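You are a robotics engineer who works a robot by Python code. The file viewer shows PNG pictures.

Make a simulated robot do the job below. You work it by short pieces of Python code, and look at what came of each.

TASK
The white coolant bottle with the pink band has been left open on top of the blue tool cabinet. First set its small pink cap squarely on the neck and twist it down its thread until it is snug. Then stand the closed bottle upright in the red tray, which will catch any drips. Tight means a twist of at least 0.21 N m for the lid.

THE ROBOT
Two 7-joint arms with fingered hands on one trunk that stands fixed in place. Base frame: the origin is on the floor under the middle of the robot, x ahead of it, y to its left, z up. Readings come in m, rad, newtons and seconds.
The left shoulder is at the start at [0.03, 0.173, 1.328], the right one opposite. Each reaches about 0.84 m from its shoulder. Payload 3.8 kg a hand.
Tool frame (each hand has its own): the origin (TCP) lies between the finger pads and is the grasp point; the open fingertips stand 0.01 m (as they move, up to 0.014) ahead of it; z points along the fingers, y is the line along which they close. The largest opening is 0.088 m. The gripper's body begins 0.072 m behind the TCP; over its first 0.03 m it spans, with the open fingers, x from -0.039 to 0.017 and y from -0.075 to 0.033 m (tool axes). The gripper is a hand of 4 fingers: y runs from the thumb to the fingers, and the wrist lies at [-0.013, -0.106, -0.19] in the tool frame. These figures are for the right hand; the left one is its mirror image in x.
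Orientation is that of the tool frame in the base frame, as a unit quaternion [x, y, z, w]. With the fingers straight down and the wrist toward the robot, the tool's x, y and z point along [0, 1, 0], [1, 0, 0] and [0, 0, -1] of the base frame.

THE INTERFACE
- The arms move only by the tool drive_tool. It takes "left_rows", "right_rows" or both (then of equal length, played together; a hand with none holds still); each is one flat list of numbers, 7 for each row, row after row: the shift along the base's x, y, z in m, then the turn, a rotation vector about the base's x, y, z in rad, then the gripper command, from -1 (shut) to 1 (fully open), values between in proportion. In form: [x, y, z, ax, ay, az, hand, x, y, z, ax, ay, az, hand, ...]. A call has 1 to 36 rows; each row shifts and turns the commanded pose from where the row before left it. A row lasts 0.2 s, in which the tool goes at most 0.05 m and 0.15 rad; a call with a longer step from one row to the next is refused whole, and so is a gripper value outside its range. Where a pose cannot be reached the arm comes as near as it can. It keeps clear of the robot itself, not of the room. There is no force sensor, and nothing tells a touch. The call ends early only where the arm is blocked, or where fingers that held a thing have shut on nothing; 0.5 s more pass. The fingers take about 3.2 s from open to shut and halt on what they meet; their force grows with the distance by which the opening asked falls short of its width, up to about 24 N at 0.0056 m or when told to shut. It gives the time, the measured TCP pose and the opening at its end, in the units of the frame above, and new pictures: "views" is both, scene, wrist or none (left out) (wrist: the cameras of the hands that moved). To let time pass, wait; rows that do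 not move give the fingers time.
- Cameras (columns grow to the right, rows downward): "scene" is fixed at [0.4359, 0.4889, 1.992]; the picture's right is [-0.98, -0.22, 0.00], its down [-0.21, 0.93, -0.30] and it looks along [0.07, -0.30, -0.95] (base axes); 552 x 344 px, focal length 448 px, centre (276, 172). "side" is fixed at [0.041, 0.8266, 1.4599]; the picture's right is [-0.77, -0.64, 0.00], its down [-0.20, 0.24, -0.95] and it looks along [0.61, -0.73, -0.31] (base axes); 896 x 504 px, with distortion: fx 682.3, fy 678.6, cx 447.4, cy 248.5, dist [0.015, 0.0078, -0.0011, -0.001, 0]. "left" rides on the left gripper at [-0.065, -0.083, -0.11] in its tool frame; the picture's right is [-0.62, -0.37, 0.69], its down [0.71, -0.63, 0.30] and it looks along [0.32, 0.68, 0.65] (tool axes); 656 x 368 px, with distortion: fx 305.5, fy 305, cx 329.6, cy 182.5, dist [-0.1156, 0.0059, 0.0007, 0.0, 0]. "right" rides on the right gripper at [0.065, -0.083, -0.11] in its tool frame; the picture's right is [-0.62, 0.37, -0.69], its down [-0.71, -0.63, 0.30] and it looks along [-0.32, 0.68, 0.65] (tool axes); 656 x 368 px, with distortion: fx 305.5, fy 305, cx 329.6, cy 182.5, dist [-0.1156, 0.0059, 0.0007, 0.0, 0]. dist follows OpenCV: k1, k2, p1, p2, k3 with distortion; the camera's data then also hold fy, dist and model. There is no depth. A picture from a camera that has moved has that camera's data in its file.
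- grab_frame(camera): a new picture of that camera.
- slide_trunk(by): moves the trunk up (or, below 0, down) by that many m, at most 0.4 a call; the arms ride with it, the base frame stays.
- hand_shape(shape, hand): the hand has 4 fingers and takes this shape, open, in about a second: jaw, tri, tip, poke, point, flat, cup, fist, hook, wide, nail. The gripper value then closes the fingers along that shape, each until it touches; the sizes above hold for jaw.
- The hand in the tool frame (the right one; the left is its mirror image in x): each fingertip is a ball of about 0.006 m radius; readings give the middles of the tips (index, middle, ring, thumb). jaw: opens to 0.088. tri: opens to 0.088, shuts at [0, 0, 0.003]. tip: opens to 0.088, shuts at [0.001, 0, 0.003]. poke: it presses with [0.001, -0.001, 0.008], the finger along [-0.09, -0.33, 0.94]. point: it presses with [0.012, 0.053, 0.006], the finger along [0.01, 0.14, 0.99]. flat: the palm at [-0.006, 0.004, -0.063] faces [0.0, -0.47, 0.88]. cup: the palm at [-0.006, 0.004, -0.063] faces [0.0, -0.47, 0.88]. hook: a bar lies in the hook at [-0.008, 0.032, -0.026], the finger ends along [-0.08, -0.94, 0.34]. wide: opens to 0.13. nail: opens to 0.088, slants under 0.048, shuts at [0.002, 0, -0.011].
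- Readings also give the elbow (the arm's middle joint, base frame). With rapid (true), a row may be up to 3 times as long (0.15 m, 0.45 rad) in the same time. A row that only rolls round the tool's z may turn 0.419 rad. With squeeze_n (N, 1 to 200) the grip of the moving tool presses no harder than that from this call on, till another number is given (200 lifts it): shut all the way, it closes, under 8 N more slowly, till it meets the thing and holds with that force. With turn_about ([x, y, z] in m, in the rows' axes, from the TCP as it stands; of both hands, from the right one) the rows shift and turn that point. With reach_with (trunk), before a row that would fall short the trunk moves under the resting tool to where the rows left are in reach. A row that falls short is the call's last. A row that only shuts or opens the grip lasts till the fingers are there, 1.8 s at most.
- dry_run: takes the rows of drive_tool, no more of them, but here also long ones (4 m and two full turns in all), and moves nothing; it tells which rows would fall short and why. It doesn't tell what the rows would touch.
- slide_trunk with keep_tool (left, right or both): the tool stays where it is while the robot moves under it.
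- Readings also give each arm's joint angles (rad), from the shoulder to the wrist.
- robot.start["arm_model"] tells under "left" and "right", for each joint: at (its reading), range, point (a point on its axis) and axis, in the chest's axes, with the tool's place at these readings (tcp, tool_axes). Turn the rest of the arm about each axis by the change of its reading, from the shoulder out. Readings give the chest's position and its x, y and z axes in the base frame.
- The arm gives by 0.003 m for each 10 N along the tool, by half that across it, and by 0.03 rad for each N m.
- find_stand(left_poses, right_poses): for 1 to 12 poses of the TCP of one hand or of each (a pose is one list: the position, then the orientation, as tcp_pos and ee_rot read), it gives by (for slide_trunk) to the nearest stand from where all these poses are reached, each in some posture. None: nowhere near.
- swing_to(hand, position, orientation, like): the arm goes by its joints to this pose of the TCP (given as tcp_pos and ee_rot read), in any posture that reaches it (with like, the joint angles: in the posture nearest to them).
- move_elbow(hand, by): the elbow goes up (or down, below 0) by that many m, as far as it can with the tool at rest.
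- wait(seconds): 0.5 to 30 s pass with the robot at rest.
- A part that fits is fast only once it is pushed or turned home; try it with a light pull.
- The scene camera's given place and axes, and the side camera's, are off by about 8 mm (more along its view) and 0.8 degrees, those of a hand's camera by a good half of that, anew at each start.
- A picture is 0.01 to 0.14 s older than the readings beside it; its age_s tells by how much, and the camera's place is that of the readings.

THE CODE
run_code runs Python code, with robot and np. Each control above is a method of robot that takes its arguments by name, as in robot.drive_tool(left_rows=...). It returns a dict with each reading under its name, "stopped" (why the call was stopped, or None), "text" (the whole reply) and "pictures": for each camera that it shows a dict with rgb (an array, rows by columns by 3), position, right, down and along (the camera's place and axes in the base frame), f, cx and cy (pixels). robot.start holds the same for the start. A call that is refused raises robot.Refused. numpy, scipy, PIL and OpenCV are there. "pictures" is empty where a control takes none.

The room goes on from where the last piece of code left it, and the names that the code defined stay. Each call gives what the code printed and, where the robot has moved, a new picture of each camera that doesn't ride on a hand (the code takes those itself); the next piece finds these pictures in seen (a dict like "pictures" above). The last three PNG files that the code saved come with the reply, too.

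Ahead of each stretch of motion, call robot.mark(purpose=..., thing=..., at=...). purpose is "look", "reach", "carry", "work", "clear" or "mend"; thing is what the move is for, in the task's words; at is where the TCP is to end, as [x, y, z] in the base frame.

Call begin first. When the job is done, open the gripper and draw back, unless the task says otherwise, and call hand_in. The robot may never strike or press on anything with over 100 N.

Request:
begin()

```text
The code runs in /workdir/runs/start0.
time: 0.0
left_tcp_pos: [0.3634, 0.4894, 1.3753]
left_ee_rot: [0.707, 0.707, -0.001, 0.0]
left_finger_gap: 0.0873
left_shape: jaw
left_fingertips: [[-0.0047, 0.049, 0.0017], [0.009, 0.0503, 0.0032], [0.023, 0.0506, 0.0002], [0.0001, -0.0504, 0.0003]]
left_joint angles: [0.682, -0.044, -0.098, 1.693, 0.311, 0.826, -1.031]
left_elbow: [0.0416, 0.3, 1.629]
right_tcp_pos: [0.5121, 0.0571, 1.2959]
right_ee_rot: [0.707, 0.707, 0.0, 0.0]
right_finger_gap: 0.0876
right_shape: jaw
right_fingertips: [[0.0051, 0.0488, 0.0019], [-0.0087, 0.0494, 0.0031], [-0.0227, 0.0509, -0.0005], [-0.0008, -0.0497, 0.0008]]
right_joint angles: [-0.929, 0.644, -0.449, 1.702, -0.693, 0.557, 1.04]
right_elbow: [0.1732, -0.1005, 1.6082]
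trunk travel left (down, up): [-0.334, 0.256]
chest position: [-0.0002, 0.001, 1.3271]
chest axes: [[1.0, -0.0002, -0.0002], [0.0002, 1.0, -0.0001], [0.0002, 0.0001, 1.0]]
at 0 s; pictures: scene, side
```

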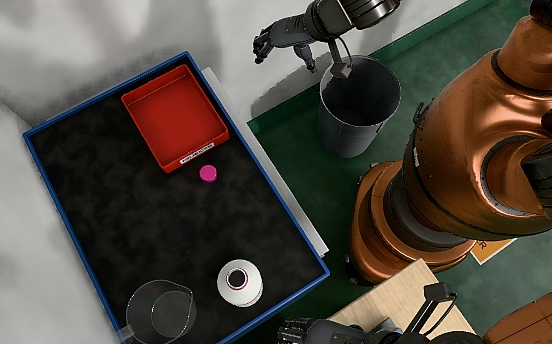

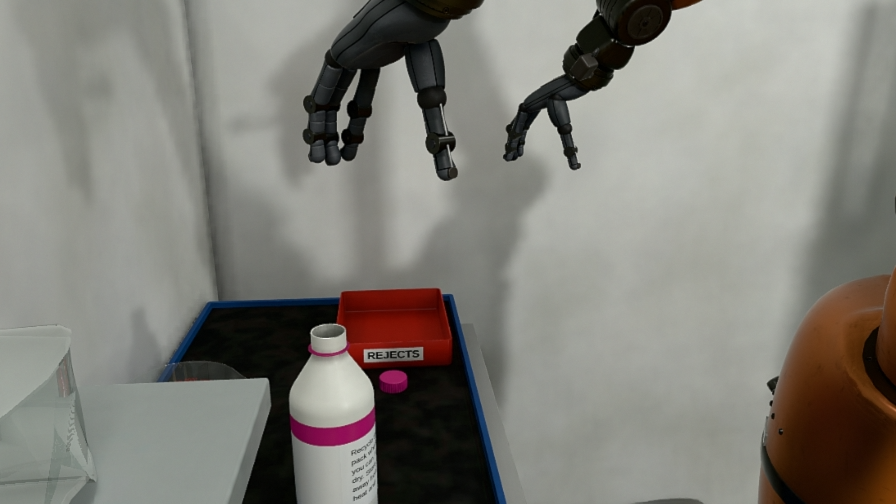

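```python
import numpy as np, cv2, json
from PIL import Image
S=robot.start
print(S.keys())
print(S['text'])
print(json.dumps(S['arm_model'],default=lambda o:np.array(o).tolist()))
pics={}
for c in ['scene','side','left','right']:
    r=robot.grab_frame(camera=c)
    p=r['pictures'][c]; pics[c]=p
    print(c,{k:(v if k!='rgb' else v.shape) for k,v in p.items()})
def save(img,name,s=1,box=None):
    im=Image.fromarray(img)
    if box: im=im.crop(box)
    im=im.resize((int(im.width*s),int(im.height*s)),Image.BICUBIC); im.save(name)
save(pics['scene']['rgb'],'a.png',3)
save(pics['left']['rgb'],'l.png',2)
save(pics['right']['rgb'],'r.png',2)
```

```text
dict_keys(['stopped', 'text', 'time', 'left_tcp_pos', 'left_ee_rot', 'left_finger_gap', 'left_shape', 'left_fingertips', 'left_joint angles', 'left_elbow', 'right_tcp_pos', 'right_ee_rot', 'right_finger_gap', 'right_shape', 'right_fingertips', 'right_joint angles', 'right_elbow', 'trunk travel left (down, up)', 'chest position', 'chest axes', 'pictures', 'arm_model'])
time: 0.0
left_tcp_pos: [0.3634, 0.4894, 1.3753]
left_ee_rot: [0.707, 0.707, -0.001, 0.0]
left_finger_gap: 0.0873
left_shape: jaw
left_fingertips: [[-0.0047, 0.049, 0.0017], [0.009, 0.0503, 0.0032], [0.023, 0.0506, 0.0002], [0.0001, -0.0504, 0.0003]]
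left_joint angles: [0.682, -0.044, -0.098, 1.693, 0.311, 0.826, -1.031]
left_elbow: [0.0416, 0.3, 1.629]
right_tcp_pos: [0.5121, 0.0571, 1.2959]
right_ee_rot: [0.707, 0.707, 0.0, 0.0]
right_finger_gap: 0.0876
right_shape: jaw
right_fingertips: [[0.0051, 0.0488, 0.0019], [-0.0087, 0.0494, 0.0031], [-0.0227, 0.0509, -0.0005], [-0.0008, -0.0497, 0.0008]]
right_joint angles: [-0.929, 0.644, -0.449, 1.702, -0.693, 0.557, 1.04]
right_elbow: [0.1732, -0.1005, 1.6082]
trunk travel left (down, up): [-0.334, 0.256]
chest position: [-0.0002, 0.001, 1.3271]
chest axes: [[1.0, -0.0002, -0.0002], [0.0002, 1.0, -0.0001], [0.0002, 0.0001, 1.0]]
{"left": {"at": [0.6819, -0.04363, -0.09721, 1.69367, 0.31102, 0.82554, -1.03166], "range": [[-2.25147, 2.25147], [-1.46608, 2.05949], [-2.56563, 2.56563], [0.03491, 2.56563], [-2.86234, 2.86234], [-2.00713, 2.00713], [-3.00197, 3.00197]], "point": [[0.0298, 0.119, -0.1483], [0.0297, 0.1732, 0.0003], [0.0264, 0.2039, 0.092], [0.044, 0.2993, 0.2988], [0.1134, 0.3734, 0.3014], [0.2571, 0.501, 0.2378], [0.2992, 0.501, 0.1819]], "axis": [[-0.0002, 0.3428, 0.9394], [-0.6302, 0.7294, -0.2663], [0.0341, -0.3166, -0.948], [-0.7025, 0.6671, -0.248], [-0.7097, -0.6305, 0.3143], [-0.6851, 0.5137, -0.5165], [-0.602, 0.0, 0.7985]], "slides": [false, false, false, false, false, false, false], "tcp": [0.363, 0.4884, 0.048], "tool_axes": [[0.0003, 1.0, 0.0002], [1.0, -0.0003, 0.0002], [0.0002, 0.0002, -1.0]]}, "right": {"at": [-0.92817, 0.6449, -0.44803, 1.70187, -0.6929, 0.55746, 1.04022], "range": [[-2.25147, 2.25147], [-1.46608, 2.05949], [-2.56563, 2.56563], [0.03491, 2.56563], [-2.86234, 2.86234], [-2.00713, 2.00713], [-3.00197, 3.00197]], "point": [[0.0298, -0.1194, -0.1483], [0.0297, -0.1736, 0.0002], [0.0645, -0.1564, 0.0888], [0.1734, -0.0991, 0.2813],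 [0.2587, -0.0472, 0.2625], [0.4054, 0.0451, 0.158], [0.4475, 0.0452, 0.1022]], "axis": [[0.0002, 0.343, -0.9393], [-0.8006, 0.5629, 0.2054], [0.36, 0.1778, 0.9159], [-0.5141, 0.857, 0.0357], [0.7248, 0.4563, -0.5163], [-0.6886, 0.5063, -0.5192], [0.6021, 0.0001, -0.7985]], "slides": [false, false, false, false, false, false, false], "tcp": [0.5114, 0.0578, -0.0317], "tool_axes": [[0.0002, 1.0, 0.0002], [1.0, -0.0002, 0.0003], [0.0003, 0.0002, -1.0]]}}
scene {'position': array([0.4359, 0.4889, 1.992 ]), 'right': array([-0.9755, -0.2199,  0.    ]), 'down': array([-0.2095,  0.9295, -0.3034]), 'along': array([ 0.0667, -0.296 , -0.9529]), 'f': 448.2, 'cx': 276.0, 'cy': 172.0, 'age_s': 0.021, 'rgb': (344, 552, 3)}
side {'position': array([0.041 , 0.8266, 1.4599]), 'right': array([-0.7663, -0.6425,  0.    ]), 'down': array([-0.2016,  0.2405, -0.9495]), 'along': array([ 0.61  , -0.7276, -0.3138]), 'f': 682.3, 'cx': 447.4, 'cy': 248.5, 'fy': 678.6, 'dist': array([ 0.015 ,  0.0078, -0.0011, -0.001 ,  0.    ]), 'model': 'radial', 'age_s': 0.024, 'rgb': (504, 896, 3)}
left {'position': array([0.2815, 0.4244, 1.4844]), 'right': array([-0.3681, -0.62  , -0.6929]), 'down': array([-0.6307,  0.7141, -0.3038]), 'along': array([ 0.6832,  0.3252, -0.6538]), 'f': 305.5, 'cx': 329.6, 'cy': 182.5, 'fy': 305.0, 'dist': array([-0.1156,  0.0059,  0.0007,  0.    ,  0.    ]), 'model': 'radial', 'age_s': 0.033, 'rgb': (368, 656, 3)}
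right {'position': array([0.4278, 0.1237, 1.4058]), 'right': array([ 0.3685, -0.6197,  0.693 ]), 'down': array([-0.6307, -0.7143, -0.3033]), 'along': array([ 0.6829, -0.3253, -0.654 ]), 'f': 305.5, 'cx': 329.6, 'cy': 182.5, 'fy': 305.0, 'dist': array([-0.1156,  0.0059,  0.0007,  0.    ,  0.    ]), 'model': 'radial', 'age_s': 0.032, 'rgb': (368, 656, 3)}
at 0 s; pictures: a.png, l.png, r.png
```

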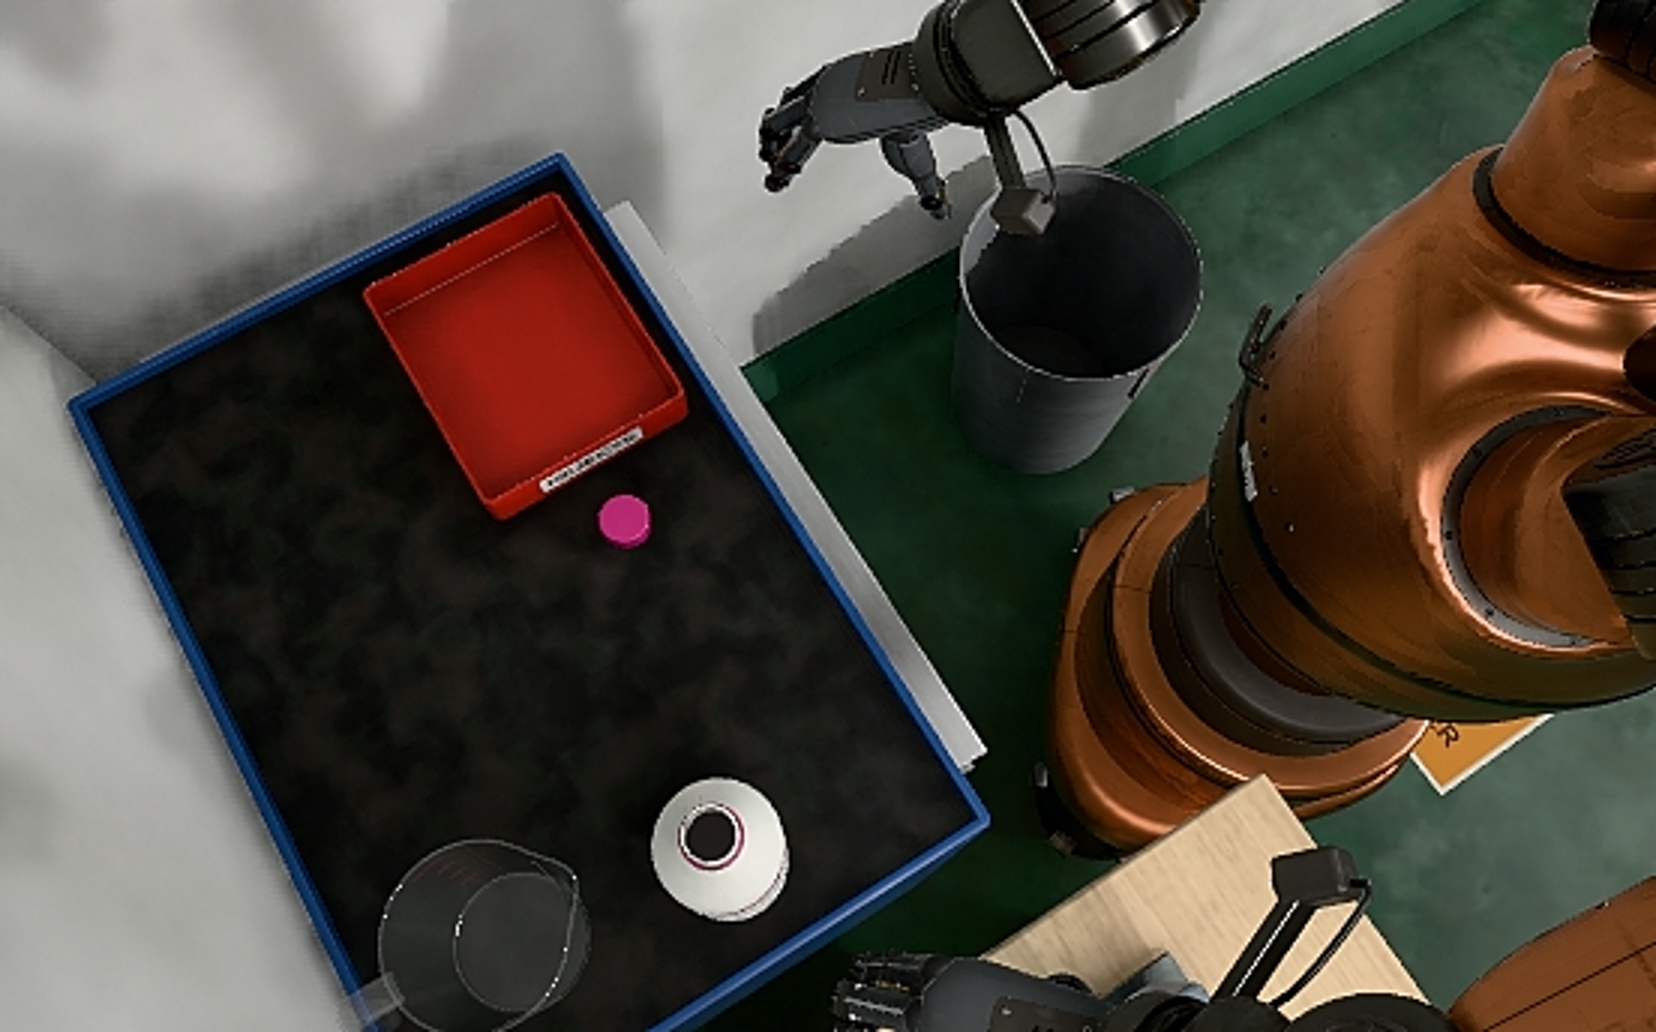

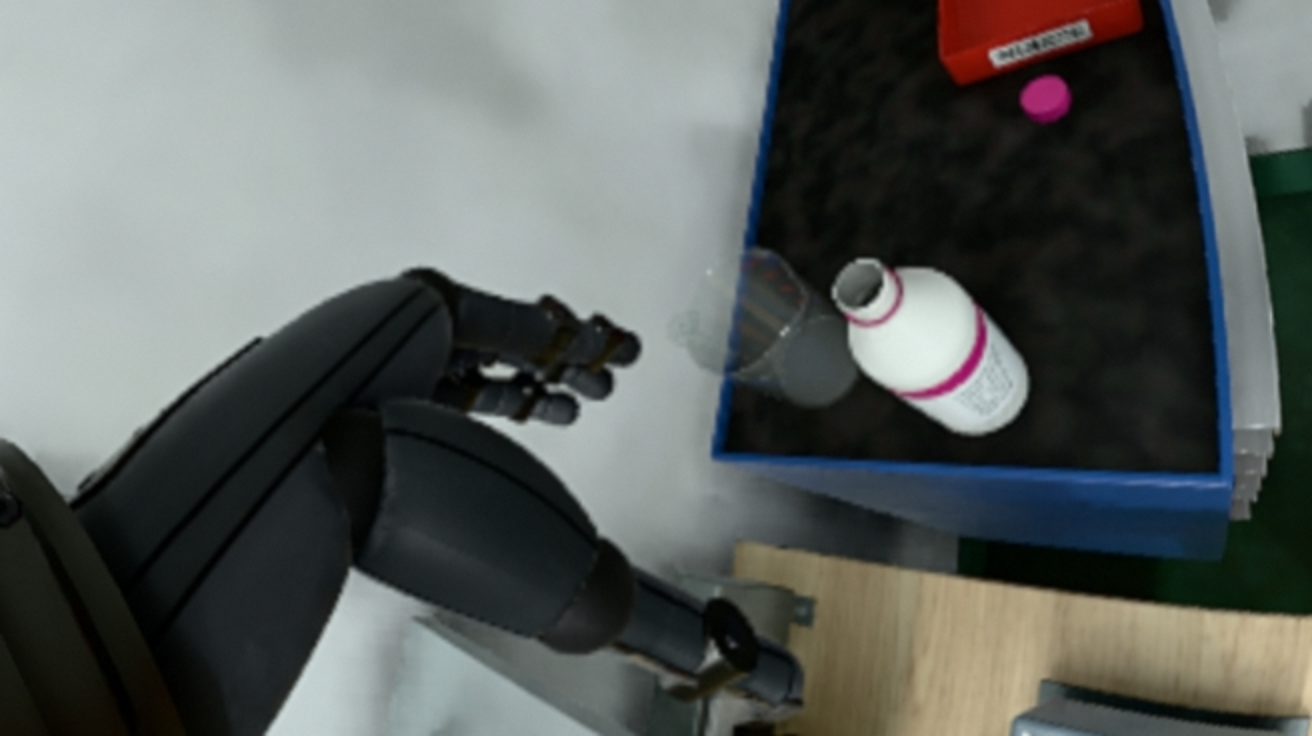

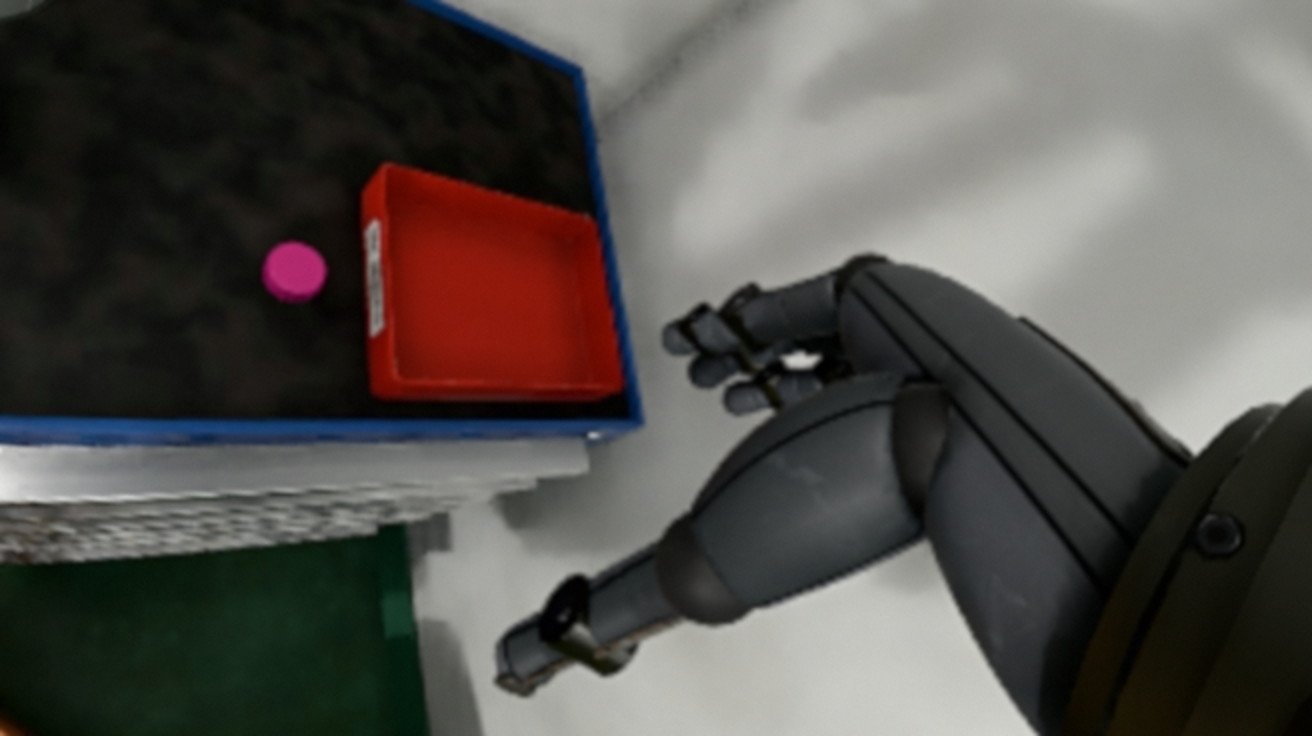

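```python
from scipy.spatial.transform import Rotation as Rot
from scipy.optimize import least_squares
def Kd(p):
    K=np.array([[p['f'],0,p['cx']],[0,p.get('fy',p['f']),p['cy']],[0,0,1.]])
    return K,np.array(p.get('dist',np.zeros(5)),float)
def Rc(p):
    M=np.array([p['right'],p['down'],p['along']],float).T
    u,s,vt=np.linalg.svd(M); return u@vt
def ray(p,uv):
    K,d=Kd(p)
    x=cv2.undistortPointsIter(np.array([[uv]],float),K,d,None,None,(3,100,1e-9))[0,0]
    v=Rc(p)@np.array([x[0],x[1],1]); return np.array(p['position'],float),v/np.linalg.norm(v)
def proj(p,P):
    K,d=Kd(p); P=np.atleast_2d(np.array(P,float))
    X=(P-p['position'])@Rc(p)
    return cv2.projectPoints(X,np.zeros(3),np.zeros(3),K,d)[0][:,0]
def tri(obs):
    A=np.zeros((3,3));b=np.zeros(3)
    for p,uv in obs:
        o,v=ray(p,uv);M=np.eye(3)-np.outer(v,v);A+=M;b+=M@o
    X=np.linalg.solve(A,b)
    return X,[np.round(proj(p,X)[0]-uv,1) for p,uv in obs]
def onz(p,uv,z):
    o,v=ray(p,uv);return o+v*(z-o[2])/v[2]
from PIL import ImageDraw
def crop(p,box,s,pts=None,grid=10):
    im=Image.fromarray(p['rgb']).crop(box); im=im.resize((im.width*s,im.height*s),Image.BICUBIC)
    d=ImageDraw.Draw(im)
    if grid:
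      for x in range((box[0]//grid+1)*grid,box[2],grid):
        X=(x-box[0]+.5)*s; d.line([X,0,X,6],fill='yellow'); d.text((X+2,6),str(x),fill='yellow')
      for y in range((box[1]//grid+1)*grid,box[3],grid):
        Y=(y-box[1]+.5)*s; d.line([0,Y,6,Y],fill='yellow'); d.text((8,Y-5),str(y),fill='yellow')
    if pts is not None:
        for u,v in pts:
            X=(u-box[0]+.5)*s;Y=(v-box[1]+.5)*s; d.ellipse([X-1.5,Y-1.5,X+1.5,Y+1.5],fill='cyan')
    return im
def hcat(ims,name):
    W=sum(i.width for i in ims);H=max(i.height for i in ims);o=Image.new('RGB',(W,H));x=0
    for i in ims:o.paste(i,(x,0));x+=i.width
    o.save(name)
crop(pics['side'],(150,270,520,504),4,grid=20).save('a.png')
crop(pics['left'],(320,0,656,300),4,grid=20).save('l.png')
crop(pics['scene'],(100,40,340,344),5,grid=20).save('r.png')
```

```text
at 0 s; pictures: a.png, l.png, r.png
```

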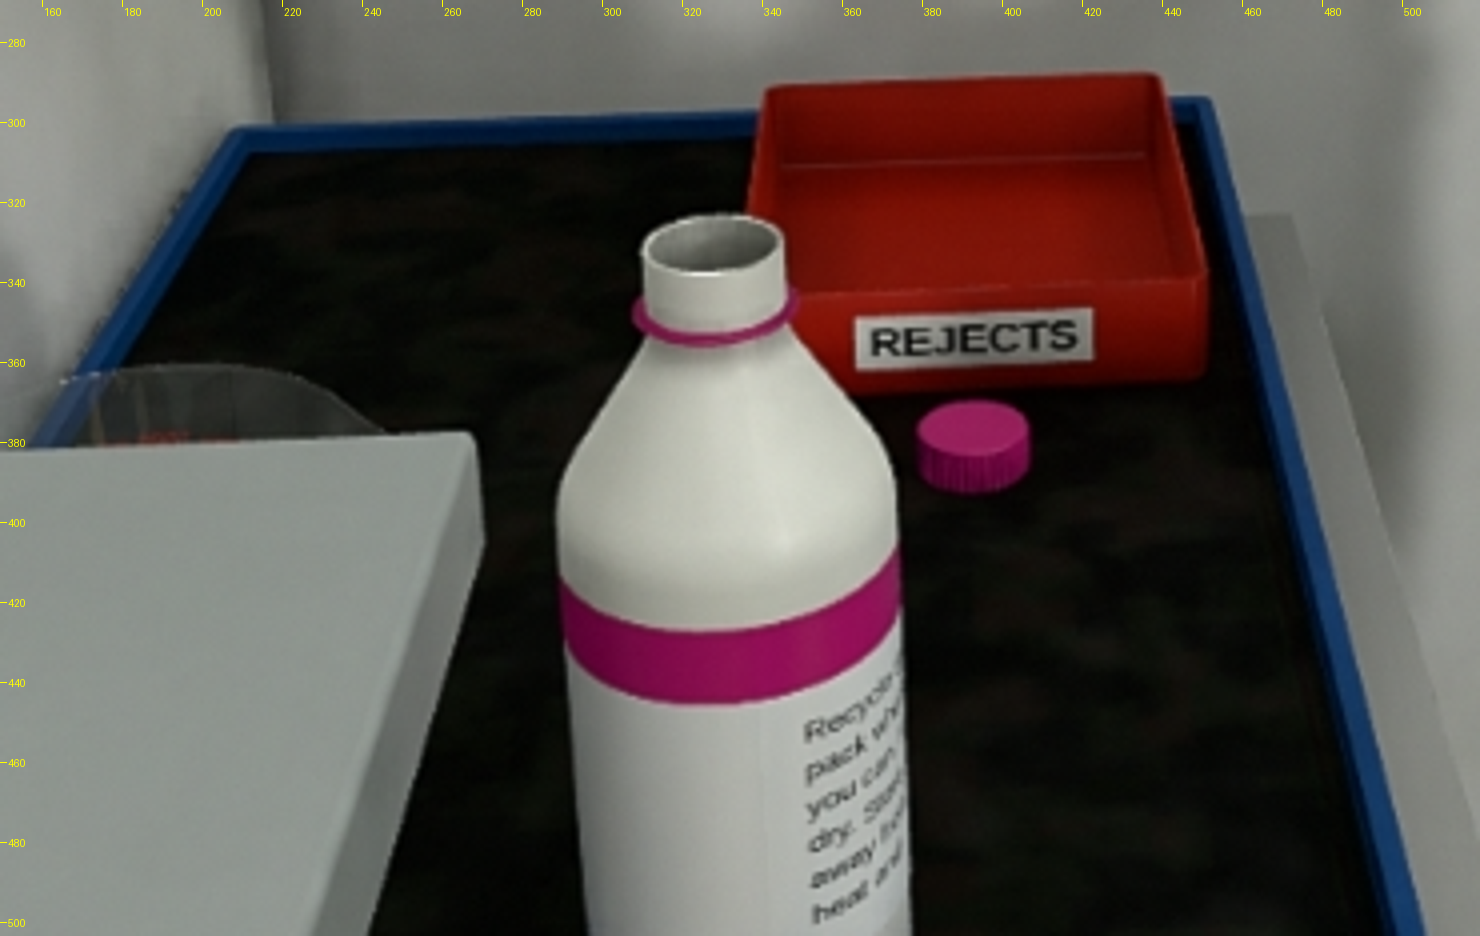

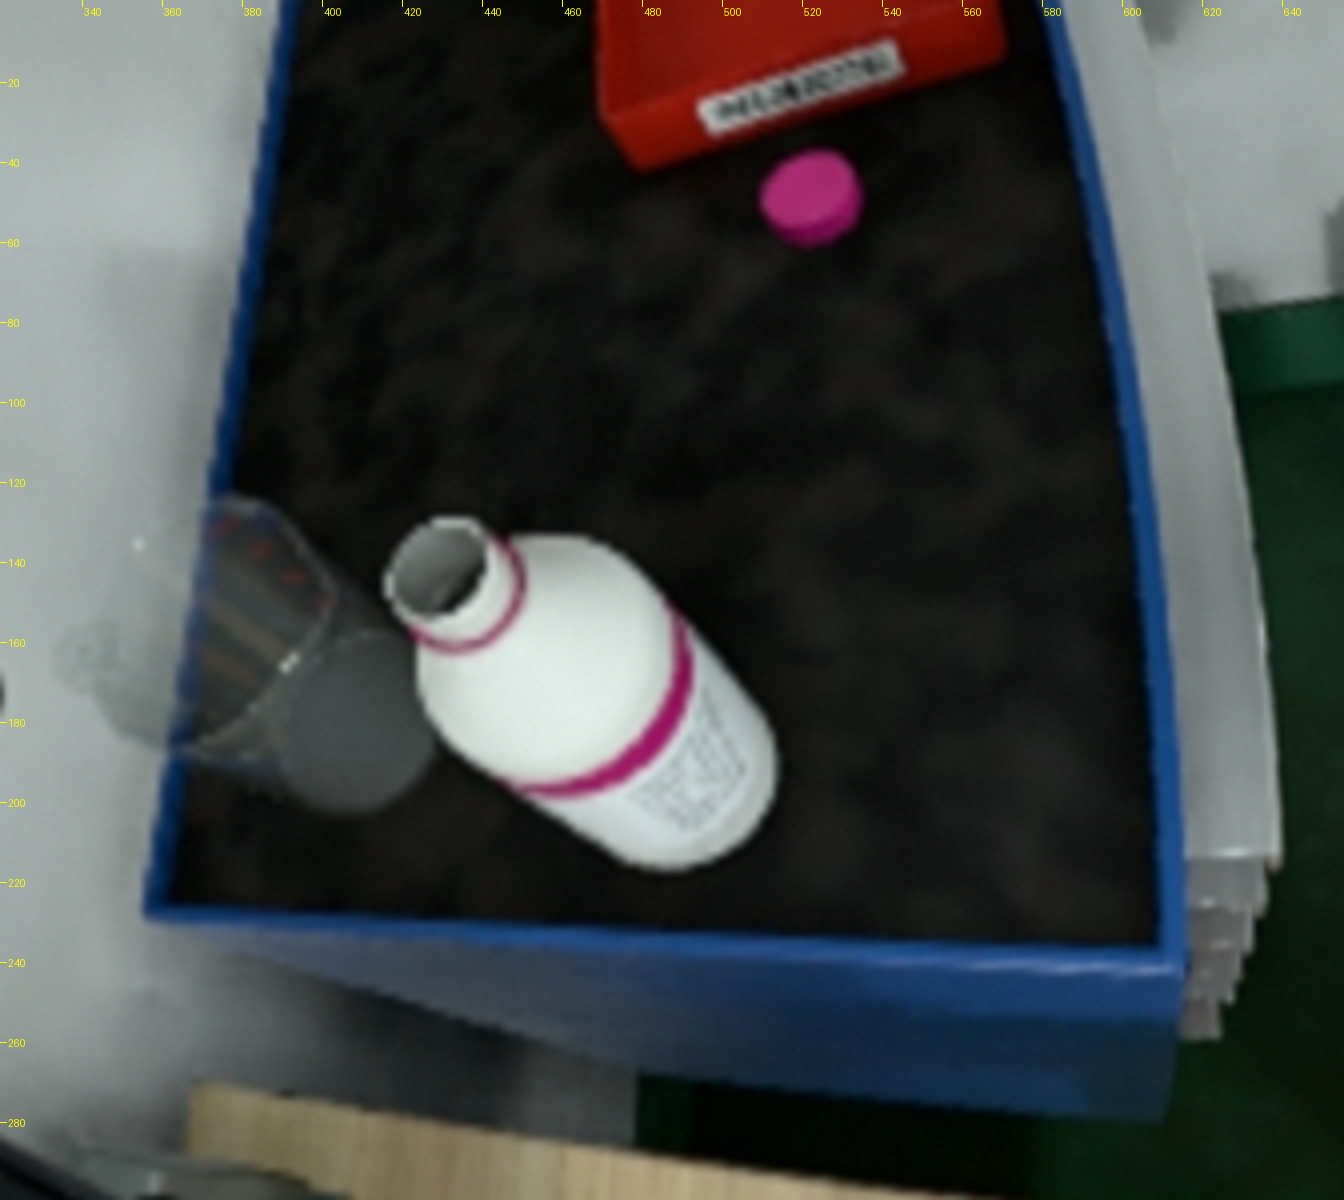

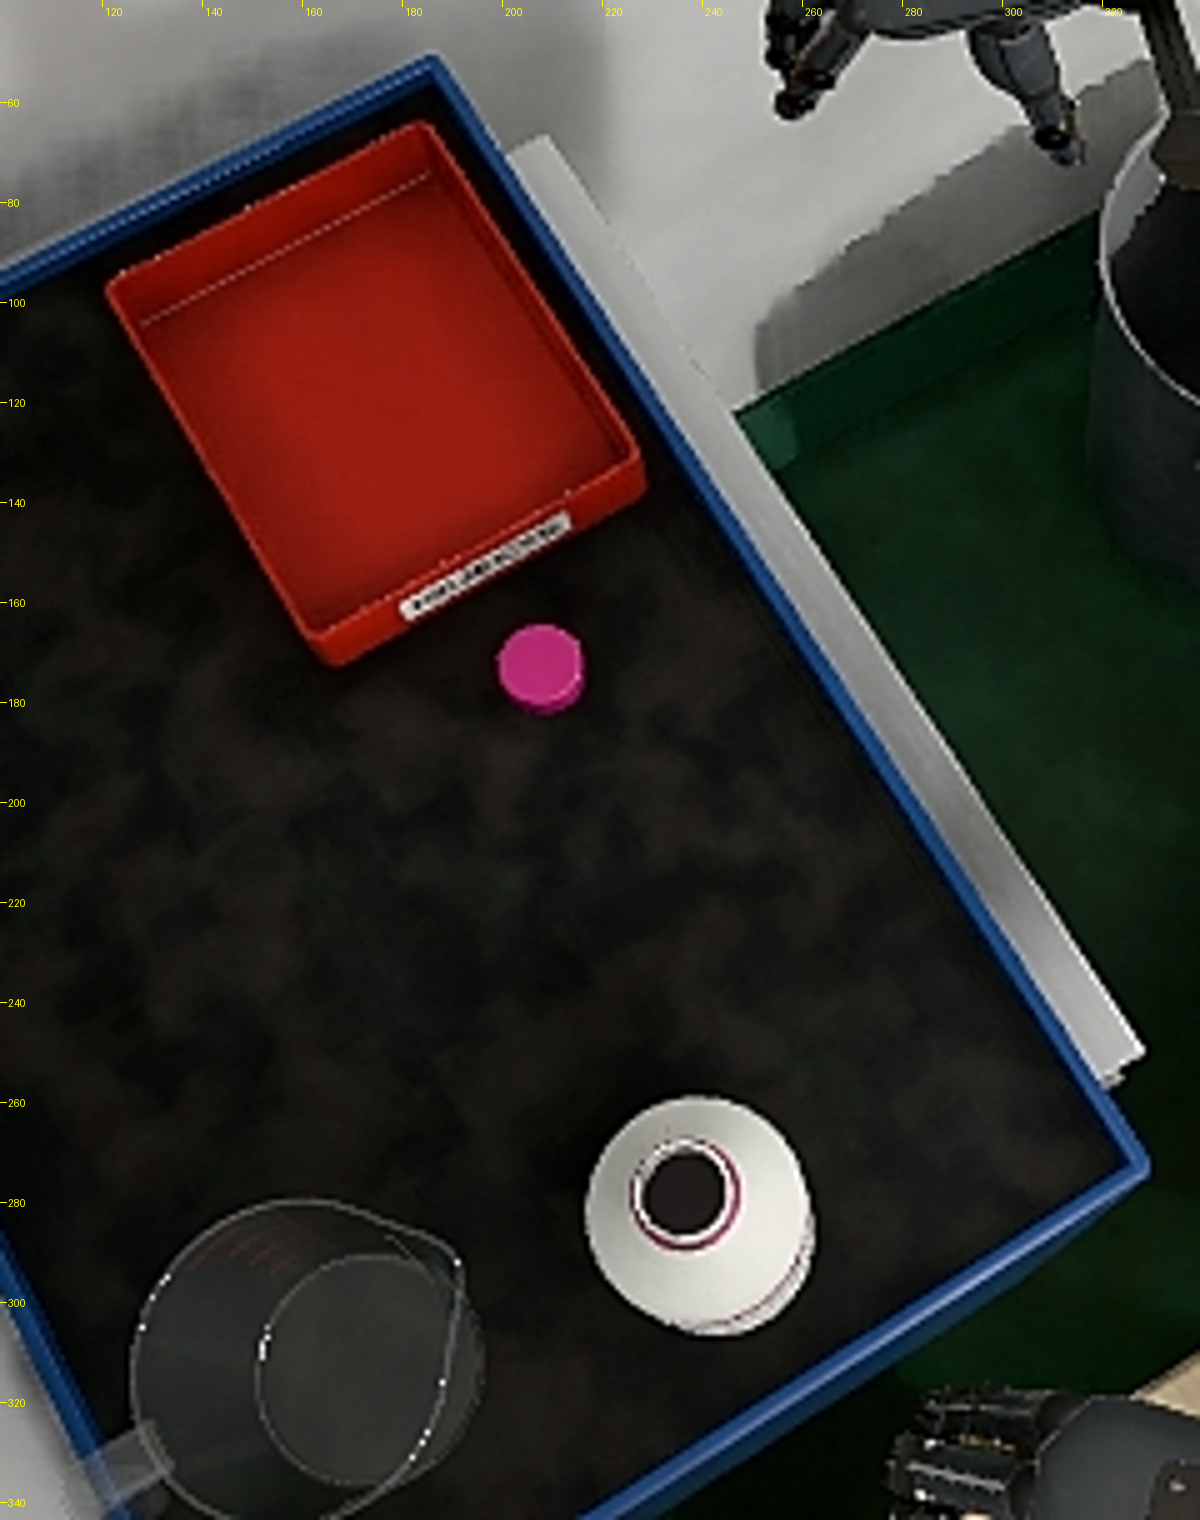

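```python
def tips(r,h):
    R=Rot.from_quat(r[h+'_ee_rot']); return np.array(r[h+'_tcp_pos'])+R.apply(np.array(r[h+'_fingertips']))
T=np.vstack([tips(S,'left'),tips(S,'right')])
crop(pics['right'],(100,0,440,368),4,pts=proj(pics['right'],T[4:]),grid=20).save('a.png')
crop(pics['side'],(280,80,620,200),5,pts=proj(pics['side'],T),grid=20).save('l.png')
hcat([crop(pics['scene'],(230,10,340,90),7,pts=proj(pics['scene'],T),grid=20),crop(pics['left'],(240,130,440,368),4,pts=proj(pics['left'],T[:4]),grid=20)],'r.png')
print(proj(pics['side'],T),proj(pics['scene'],T))
```

```text
[[359.07981794 146.92159088]
 [343.95934137 151.28034288]
 [328.52837061 149.72658325]
 [460.08649302 162.64135446]
 [515.7716901  152.27093444]
 [521.11397203 151.70795513]
 [525.99930684 147.63403489]
 [582.45518358 159.60867427]] [[294.14677479 315.56983109]
 [290.95521047 326.06205489]
 [288.52376813 337.23293117]
 [368.6271541  337.12787271]
 [260.24064028  53.72340679]
 [261.7073695   47.4881174 ]
 [262.62016472  39.59325825]
 [315.10690733  61.21560273]]
at 0 s; pictures: a.png, l.png, r.png
```

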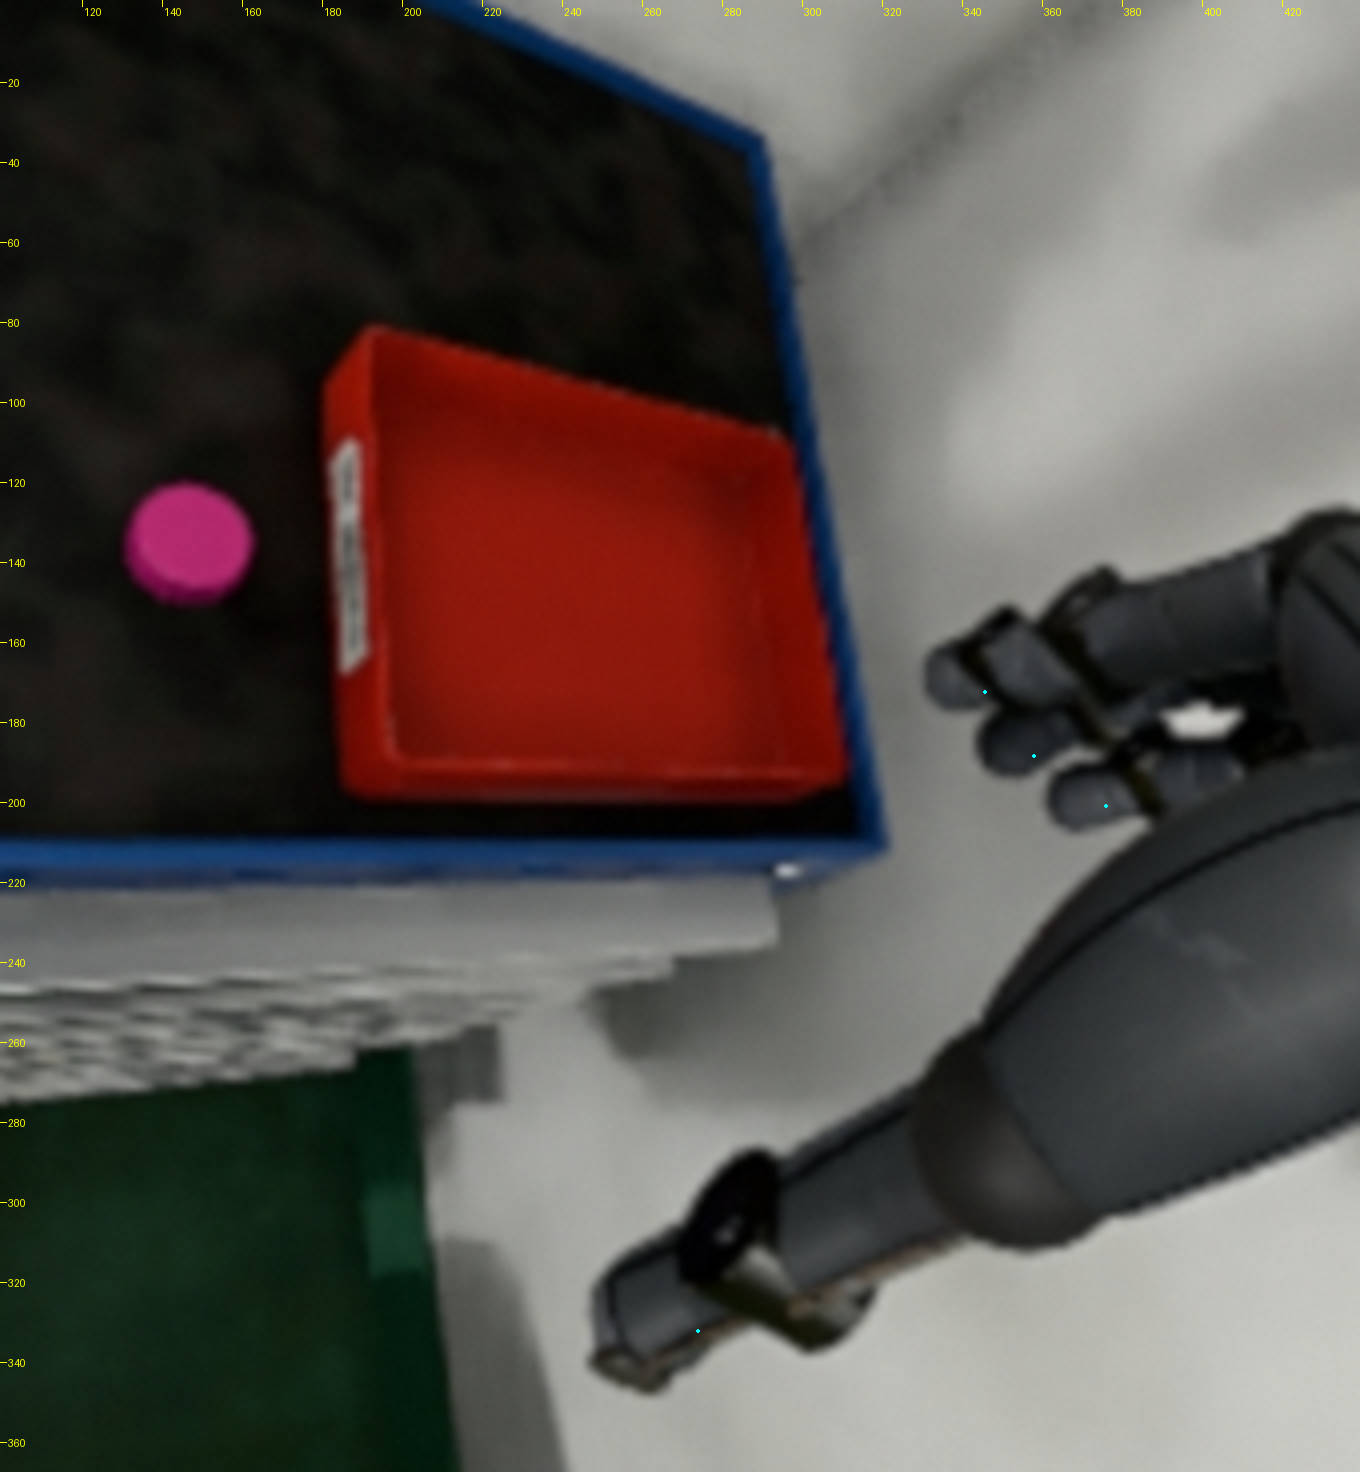

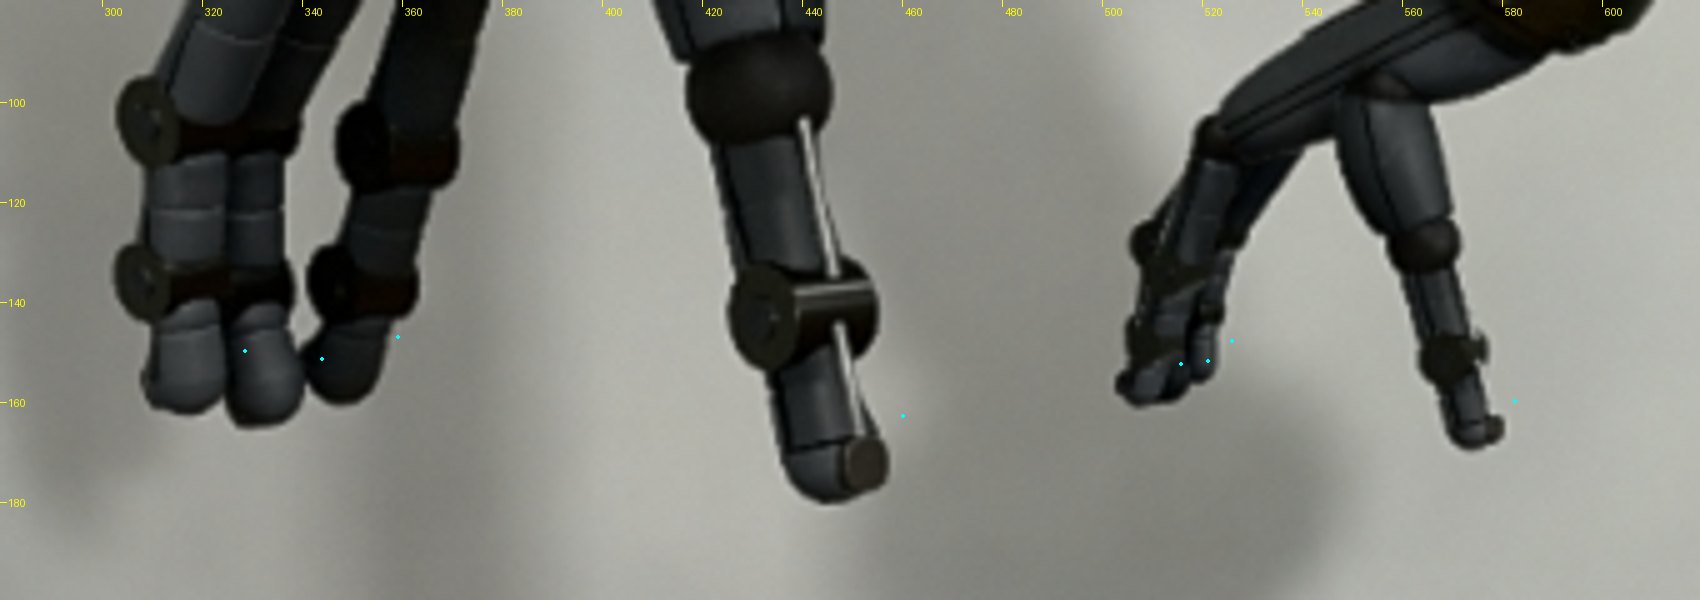

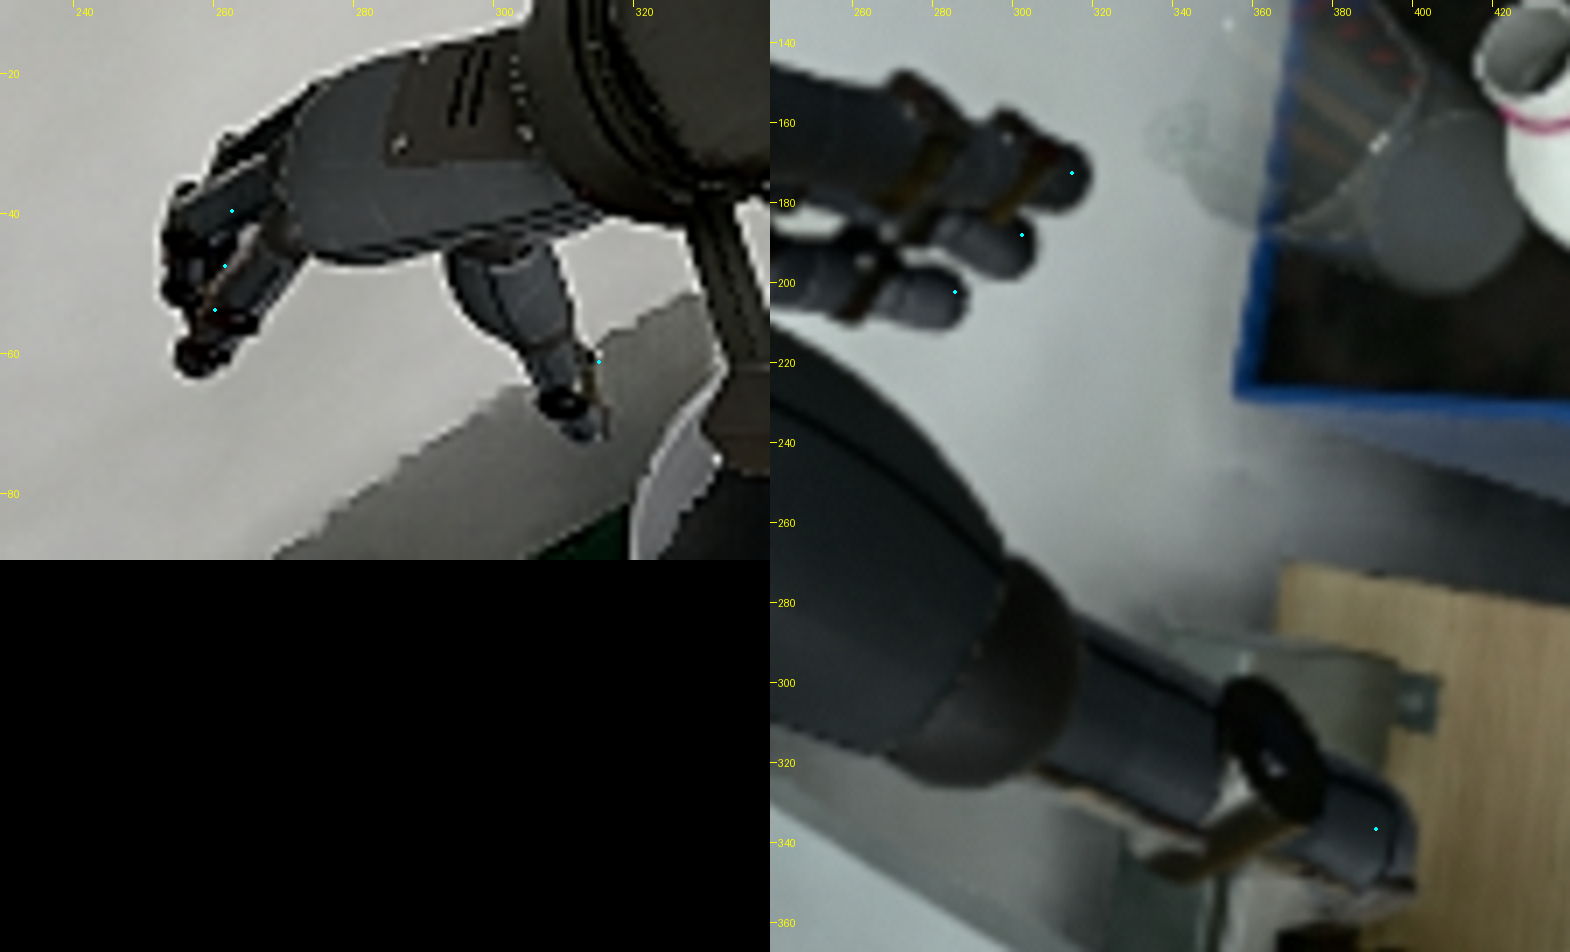

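```python
CN=['scene','side','left','right']
for c in CN: pics[c]['name']=c
corr={c:np.zeros(6) for c in CN}
def cal(p,x=None):
    x=corr[p['name']] if x is None else x
    R=Rc(p); q=dict(p); q['position']=np.array(p['position'])+R@x[:3]
    R2=R@Rot.from_rotvec(x[3:]).as_matrix(); q['right'],q['down'],q['along']=R2.T; return q
P0=dict(pics)
OBS=[] # (pic, name or xyz, uv, sigma)
def add(p,d,s=0.7):
    for k,v in d.items(): OBS.append((p,k,np.array(v,float),s))
add(P0['side'],dict(neck=(327.75,330.5),cap=(392.75,376.5),label=(393.1,354.1)),.5)
add(P0['side'],dict(tFL=(340.75,291.5),tFR=(439.5,287.5),tNR=(451.2,338),cFL=(207.5,301.2),cFR=(452.2,293.7)),1)
add(P0['scene'],dict(neck=(236.3,277.5),cap=(207.5,172.5),label=(196.7,152.7)),.5)
add(P0['scene'],dict(tFL=(120.1,96.5),tFR=(184.3,63.1),tNR=(227.9,130.9),tNL=(161.7,167.9),cFR=(186.5,49.9),cNR=(329.5,272.5),cFL=(22.2,133.8)),1)
add(P0['left'],dict(neck=(429,141.2),cap=(521.5,46.2),label=(519.7,21.2)),.5)
add(P0['left'],dict(tNL=(469.5,29.5),cNR=(615.5,241.5),cNL=(355.2,229)),1)
add(P0['right'],dict(cap=(147.7,133.4),label=(186.8,138.5)),.5)
add(P0['right'],dict(tNL=(192,81),tNR=(197,191.5),tFL=(296,107.5),tFR=(312,194),cFL=(290.5,33.5),cFR=(321.5,212)),1)
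for c,ii,uvs in [('side',range(8),[(347.7,153.1),(332.5,157.3),(316.9,154.9),(445.3,171.3),(507.7,156.5),(513.1,155.7),(518.9,151.7),(573.7,164.7)]),
  ('scene',[4,7],[(257.9,60.1),(312.6,69.2)]),('right',[4,5,6,7],[(338.7,169),(352.5,185),(369.5,198.7),(260.7,325.2)]),
  ('left',[0,1,2,3],[(311.2,174),(297.7,191),(281,204),(387.5,339)])]:
    for i,uv in zip(ii,uvs): OBS.append((P0[c],T[i].copy(),np.array(uv,float),2 if c in('left','right') else 1))
PT={}
def BA(verbose=True):
    names=sorted({o[1] for o in OBS if isinstance(o[1],str)})
    names=[n for n in names if sum(isinstance(o[1],str) and o[1]==n for o in OBS)>1]
    X0=[tri([(cal(o[0]),o[2]) for o in OBS if isinstance(o[1],str) and o[1]==n])[0] for n in names]
    ob=[o for o in OBS if not isinstance(o[1],str) or o[1] in names]
    def f(x):
        r=[]
        for i,c in enumerate(CN):
            k=1 if i<2 else .55
            r+=list(x[6*i:6*i+6]/(k*np.array([.005,.005,.009,.009,.009,.009])))
        for p,n,uv,s in ob:
            i=CN.index(p['name'])
            X=x[24+3*names.index(n):][:3] if isinstance(n,str) else n
            r+=list((proj(cal(p,x[6*i:6*i+6]),X)[0]-uv)/s)
        return np.array(r)
    s=least_squares(f,np.concatenate([corr[c] for c in CN]+X0),x_scale=0.01)
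    C=np.linalg.inv(s.jac.T@s.jac); sd=np.sqrt(np.diag(C))
    for i,c in enumerate(CN): corr[c]=s.x[6*i:6*i+6]; print(c,corr[c].round(4))
    for i,n in enumerate(names): PT[n]=s.x[24+3*i:27+3*i]; print(n,PT[n].round(4),sd[24+3*i:27+3*i].round(4))
    if verbose:
        for o,r in zip(ob,s.fun[24:].reshape(-1,2)):
            if np.abs(r).max()>1: print(o[0]['name'],o[1],(r*o[3]).round(1))
    print('cost',2*s.cost,len(s.fun)-len(s.x))
np.set_printoptions(suppress=True,precision=4,linewidth=150)
BA()
```

```text
scene [-0.0006 -0.0036 -0.0007  0.0104  0.0085 -0.0095]
side [ 0.0077 -0.0034 -0.0042  0.0017  0.0029 -0.0021]
left [ 0.0019 -0.0012  0.0009 -0.0033  0.0028  0.0013]
right [ 0.0042  0.0017 -0.0004 -0.0032  0.0015 -0.0002]
cFL [1.1312 0.2031 0.9711] [0.0052 0.0027 0.0041]
cFR [ 0.8073 -0.1185  0.9722] [0.0037 0.0039 0.0039]
cNR [0.3317 0.3579 0.9658] [0.0018 0.0028 0.0159]
cap [0.6606 0.1946 0.9765] [0.0017 0.0015 0.0021]
label [0.6978 0.1544 0.9841] [0.0019 0.0015 0.0022]
neck [0.5134 0.4306 1.1792] [0.0011 0.0008 0.0012]
tFL [0.9143 0.0676 1.007 ] [0.0038 0.0026 0.0034]
tFR [ 0.7903 -0.0622  1.0061] [0.0034 0.0032 0.0035]
tNL [0.7629 0.2168 1.0048] [0.0031 0.0018 0.0038]
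tNR [0.6355 0.0899 1.0066] [0.002  0.0019 0.0027]
scene tFL [-0.1  1.1]
left neck [0.6 0.1]
right tFL [0.2 1.1]
side [0.414  0.5124 1.375 ] [-0.   1.3]
side [0.313  0.4895 1.3751] [ 0.9 -1.4]
right [0.4624 0.0563 1.2951] [2.6 1.5]
cost 37.37339425435263 68
at 0 s; pictures: none, as the robot has not moved
```

```python
C0={c:cal(P0[c]) for c in CN}
def circ(c,r,z,n=48):
    a=np.linspace(0,2*np.pi,n,endpoint=False); return np.c_[c[0]+r*np.cos(a),c[1]+r*np.sin(a),np.full(n,z)]
B=PT['neck'].copy(); CP=PT['cap'].copy()
# bottle profile from side silhouette
def prof(p,uv,c):
    o,v=ray(p,uv); t=((c[:2]-o[:2])@v[:2])/(v[:2]@v[:2]); X=o+t*v; return np.linalg.norm(X[:2]-c[:2]).round(4),X[2].round(4)
for XY in [(642,255),(784,240),(644,300),(632,314),(799,300),(647,340),(600,410),(565,470),(556,510),(897,490),(559,575),(564,645),(901,545),(587,930),(912,930)]:
    print(XY,prof(C0['side'],(150+XY[0]/4-.5,270+XY[1]/4-.5),B))
for XY in [(917,432),(1030,425),(918,468),(1031,460)]:
    print('cap',prof(C0['side'],(150+XY[0]/4-.5,270+XY[1]/4-.5),CP))
print('jug base',tri([(C0['scene'],(173.3,313.5)),(C0['left'],(408.5,180))]))
print('jug top',tri([(C0['scene'],(158,312)),(C0['left'],(371,155.5))]))
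print('jug spout',tri([(C0['scene'],(191,291.5)),(C0['left'],(403,148))]))
print('gray',tri([(C0['side'],(267,377)),(C0['left'],(521,341))]))
M=np.vstack([circ(B,.0171,B[2]),circ(B,.0425,.961),circ(B,.0425,1.09),circ(CP,.0205,CP[2],24),circ(CP,.0205,.961,24)])
hcat([crop(C0['left'],(400,20,560,230),5,proj(C0['left'],M),20),crop(C0['side'],(270,310,420,504),5,proj(C0['side'],M),20)],'a.png')
save(np.clip((P0['side']['rgb']/255.)**.7*255,0,255).astype('uint8'),'l.png',1.6)
```

```text
(642, 255) (np.float64(0.0168), np.float64(1.1776))
(784, 240) (np.float64(0.0175), np.float64(1.1787))
(644, 300) (np.float64(0.017), np.float64(1.1654))
(632, 314) (np.float64(0.0201), np.float64(1.162))
(799, 300) (np.float64(0.0204), np.float64(1.1622))
(647, 340) (np.float64(0.017), np.float64(1.1545))
(600, 410) (np.float64(0.0294), np.float64(1.1369))
(565, 470) (np.float64(0.0388), np.float64(1.1216))
(556, 510) (np.float64(0.0417), np.float64(1.1109))
(897, 490) (np.float64(0.0429), np.float64(1.1075))
(559, 575) (np.float64(0.0422), np.float64(1.0924))
(564, 645) (np.float64(0.0423), np.float64(1.0721))
(901, 545) (np.float64(0.0434), np.float64(1.0915))
(587, 930) (np.float64(0.0421), np.float64(0.9854))
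(912, 930) (np.float64(0.0429), np.float64(0.9727))
cap (np.float64(0.0201), np.float64(0.9758))
cap (np.float64(0.0209), np.float64(0.9768))
cap (np.float64(0.0201), np.float64(0.961))
cap (np.float64(0.0211), np.float64(0.9623))
jug base (array([0.6477, 0.5212, 0.9649]), [array([-0. , -0.1]), array([-0.,  0.])])
jug top (array([0.651 , 0.5197, 1.093 ]), [array([ 0. , -0.7]), array([-0.3,  0.6])])
jug spout (array([0.5981, 0.469 , 1.1056]), [array([ 0.1, -0.8]), array([-0.5,  0.8])])
gray (array([0.3396, 0.5381, 1.2267]), [array([103.6,  10.4]), array([-90.7, -11.5])])
at 0 s; pictures: a.png, l.png
```

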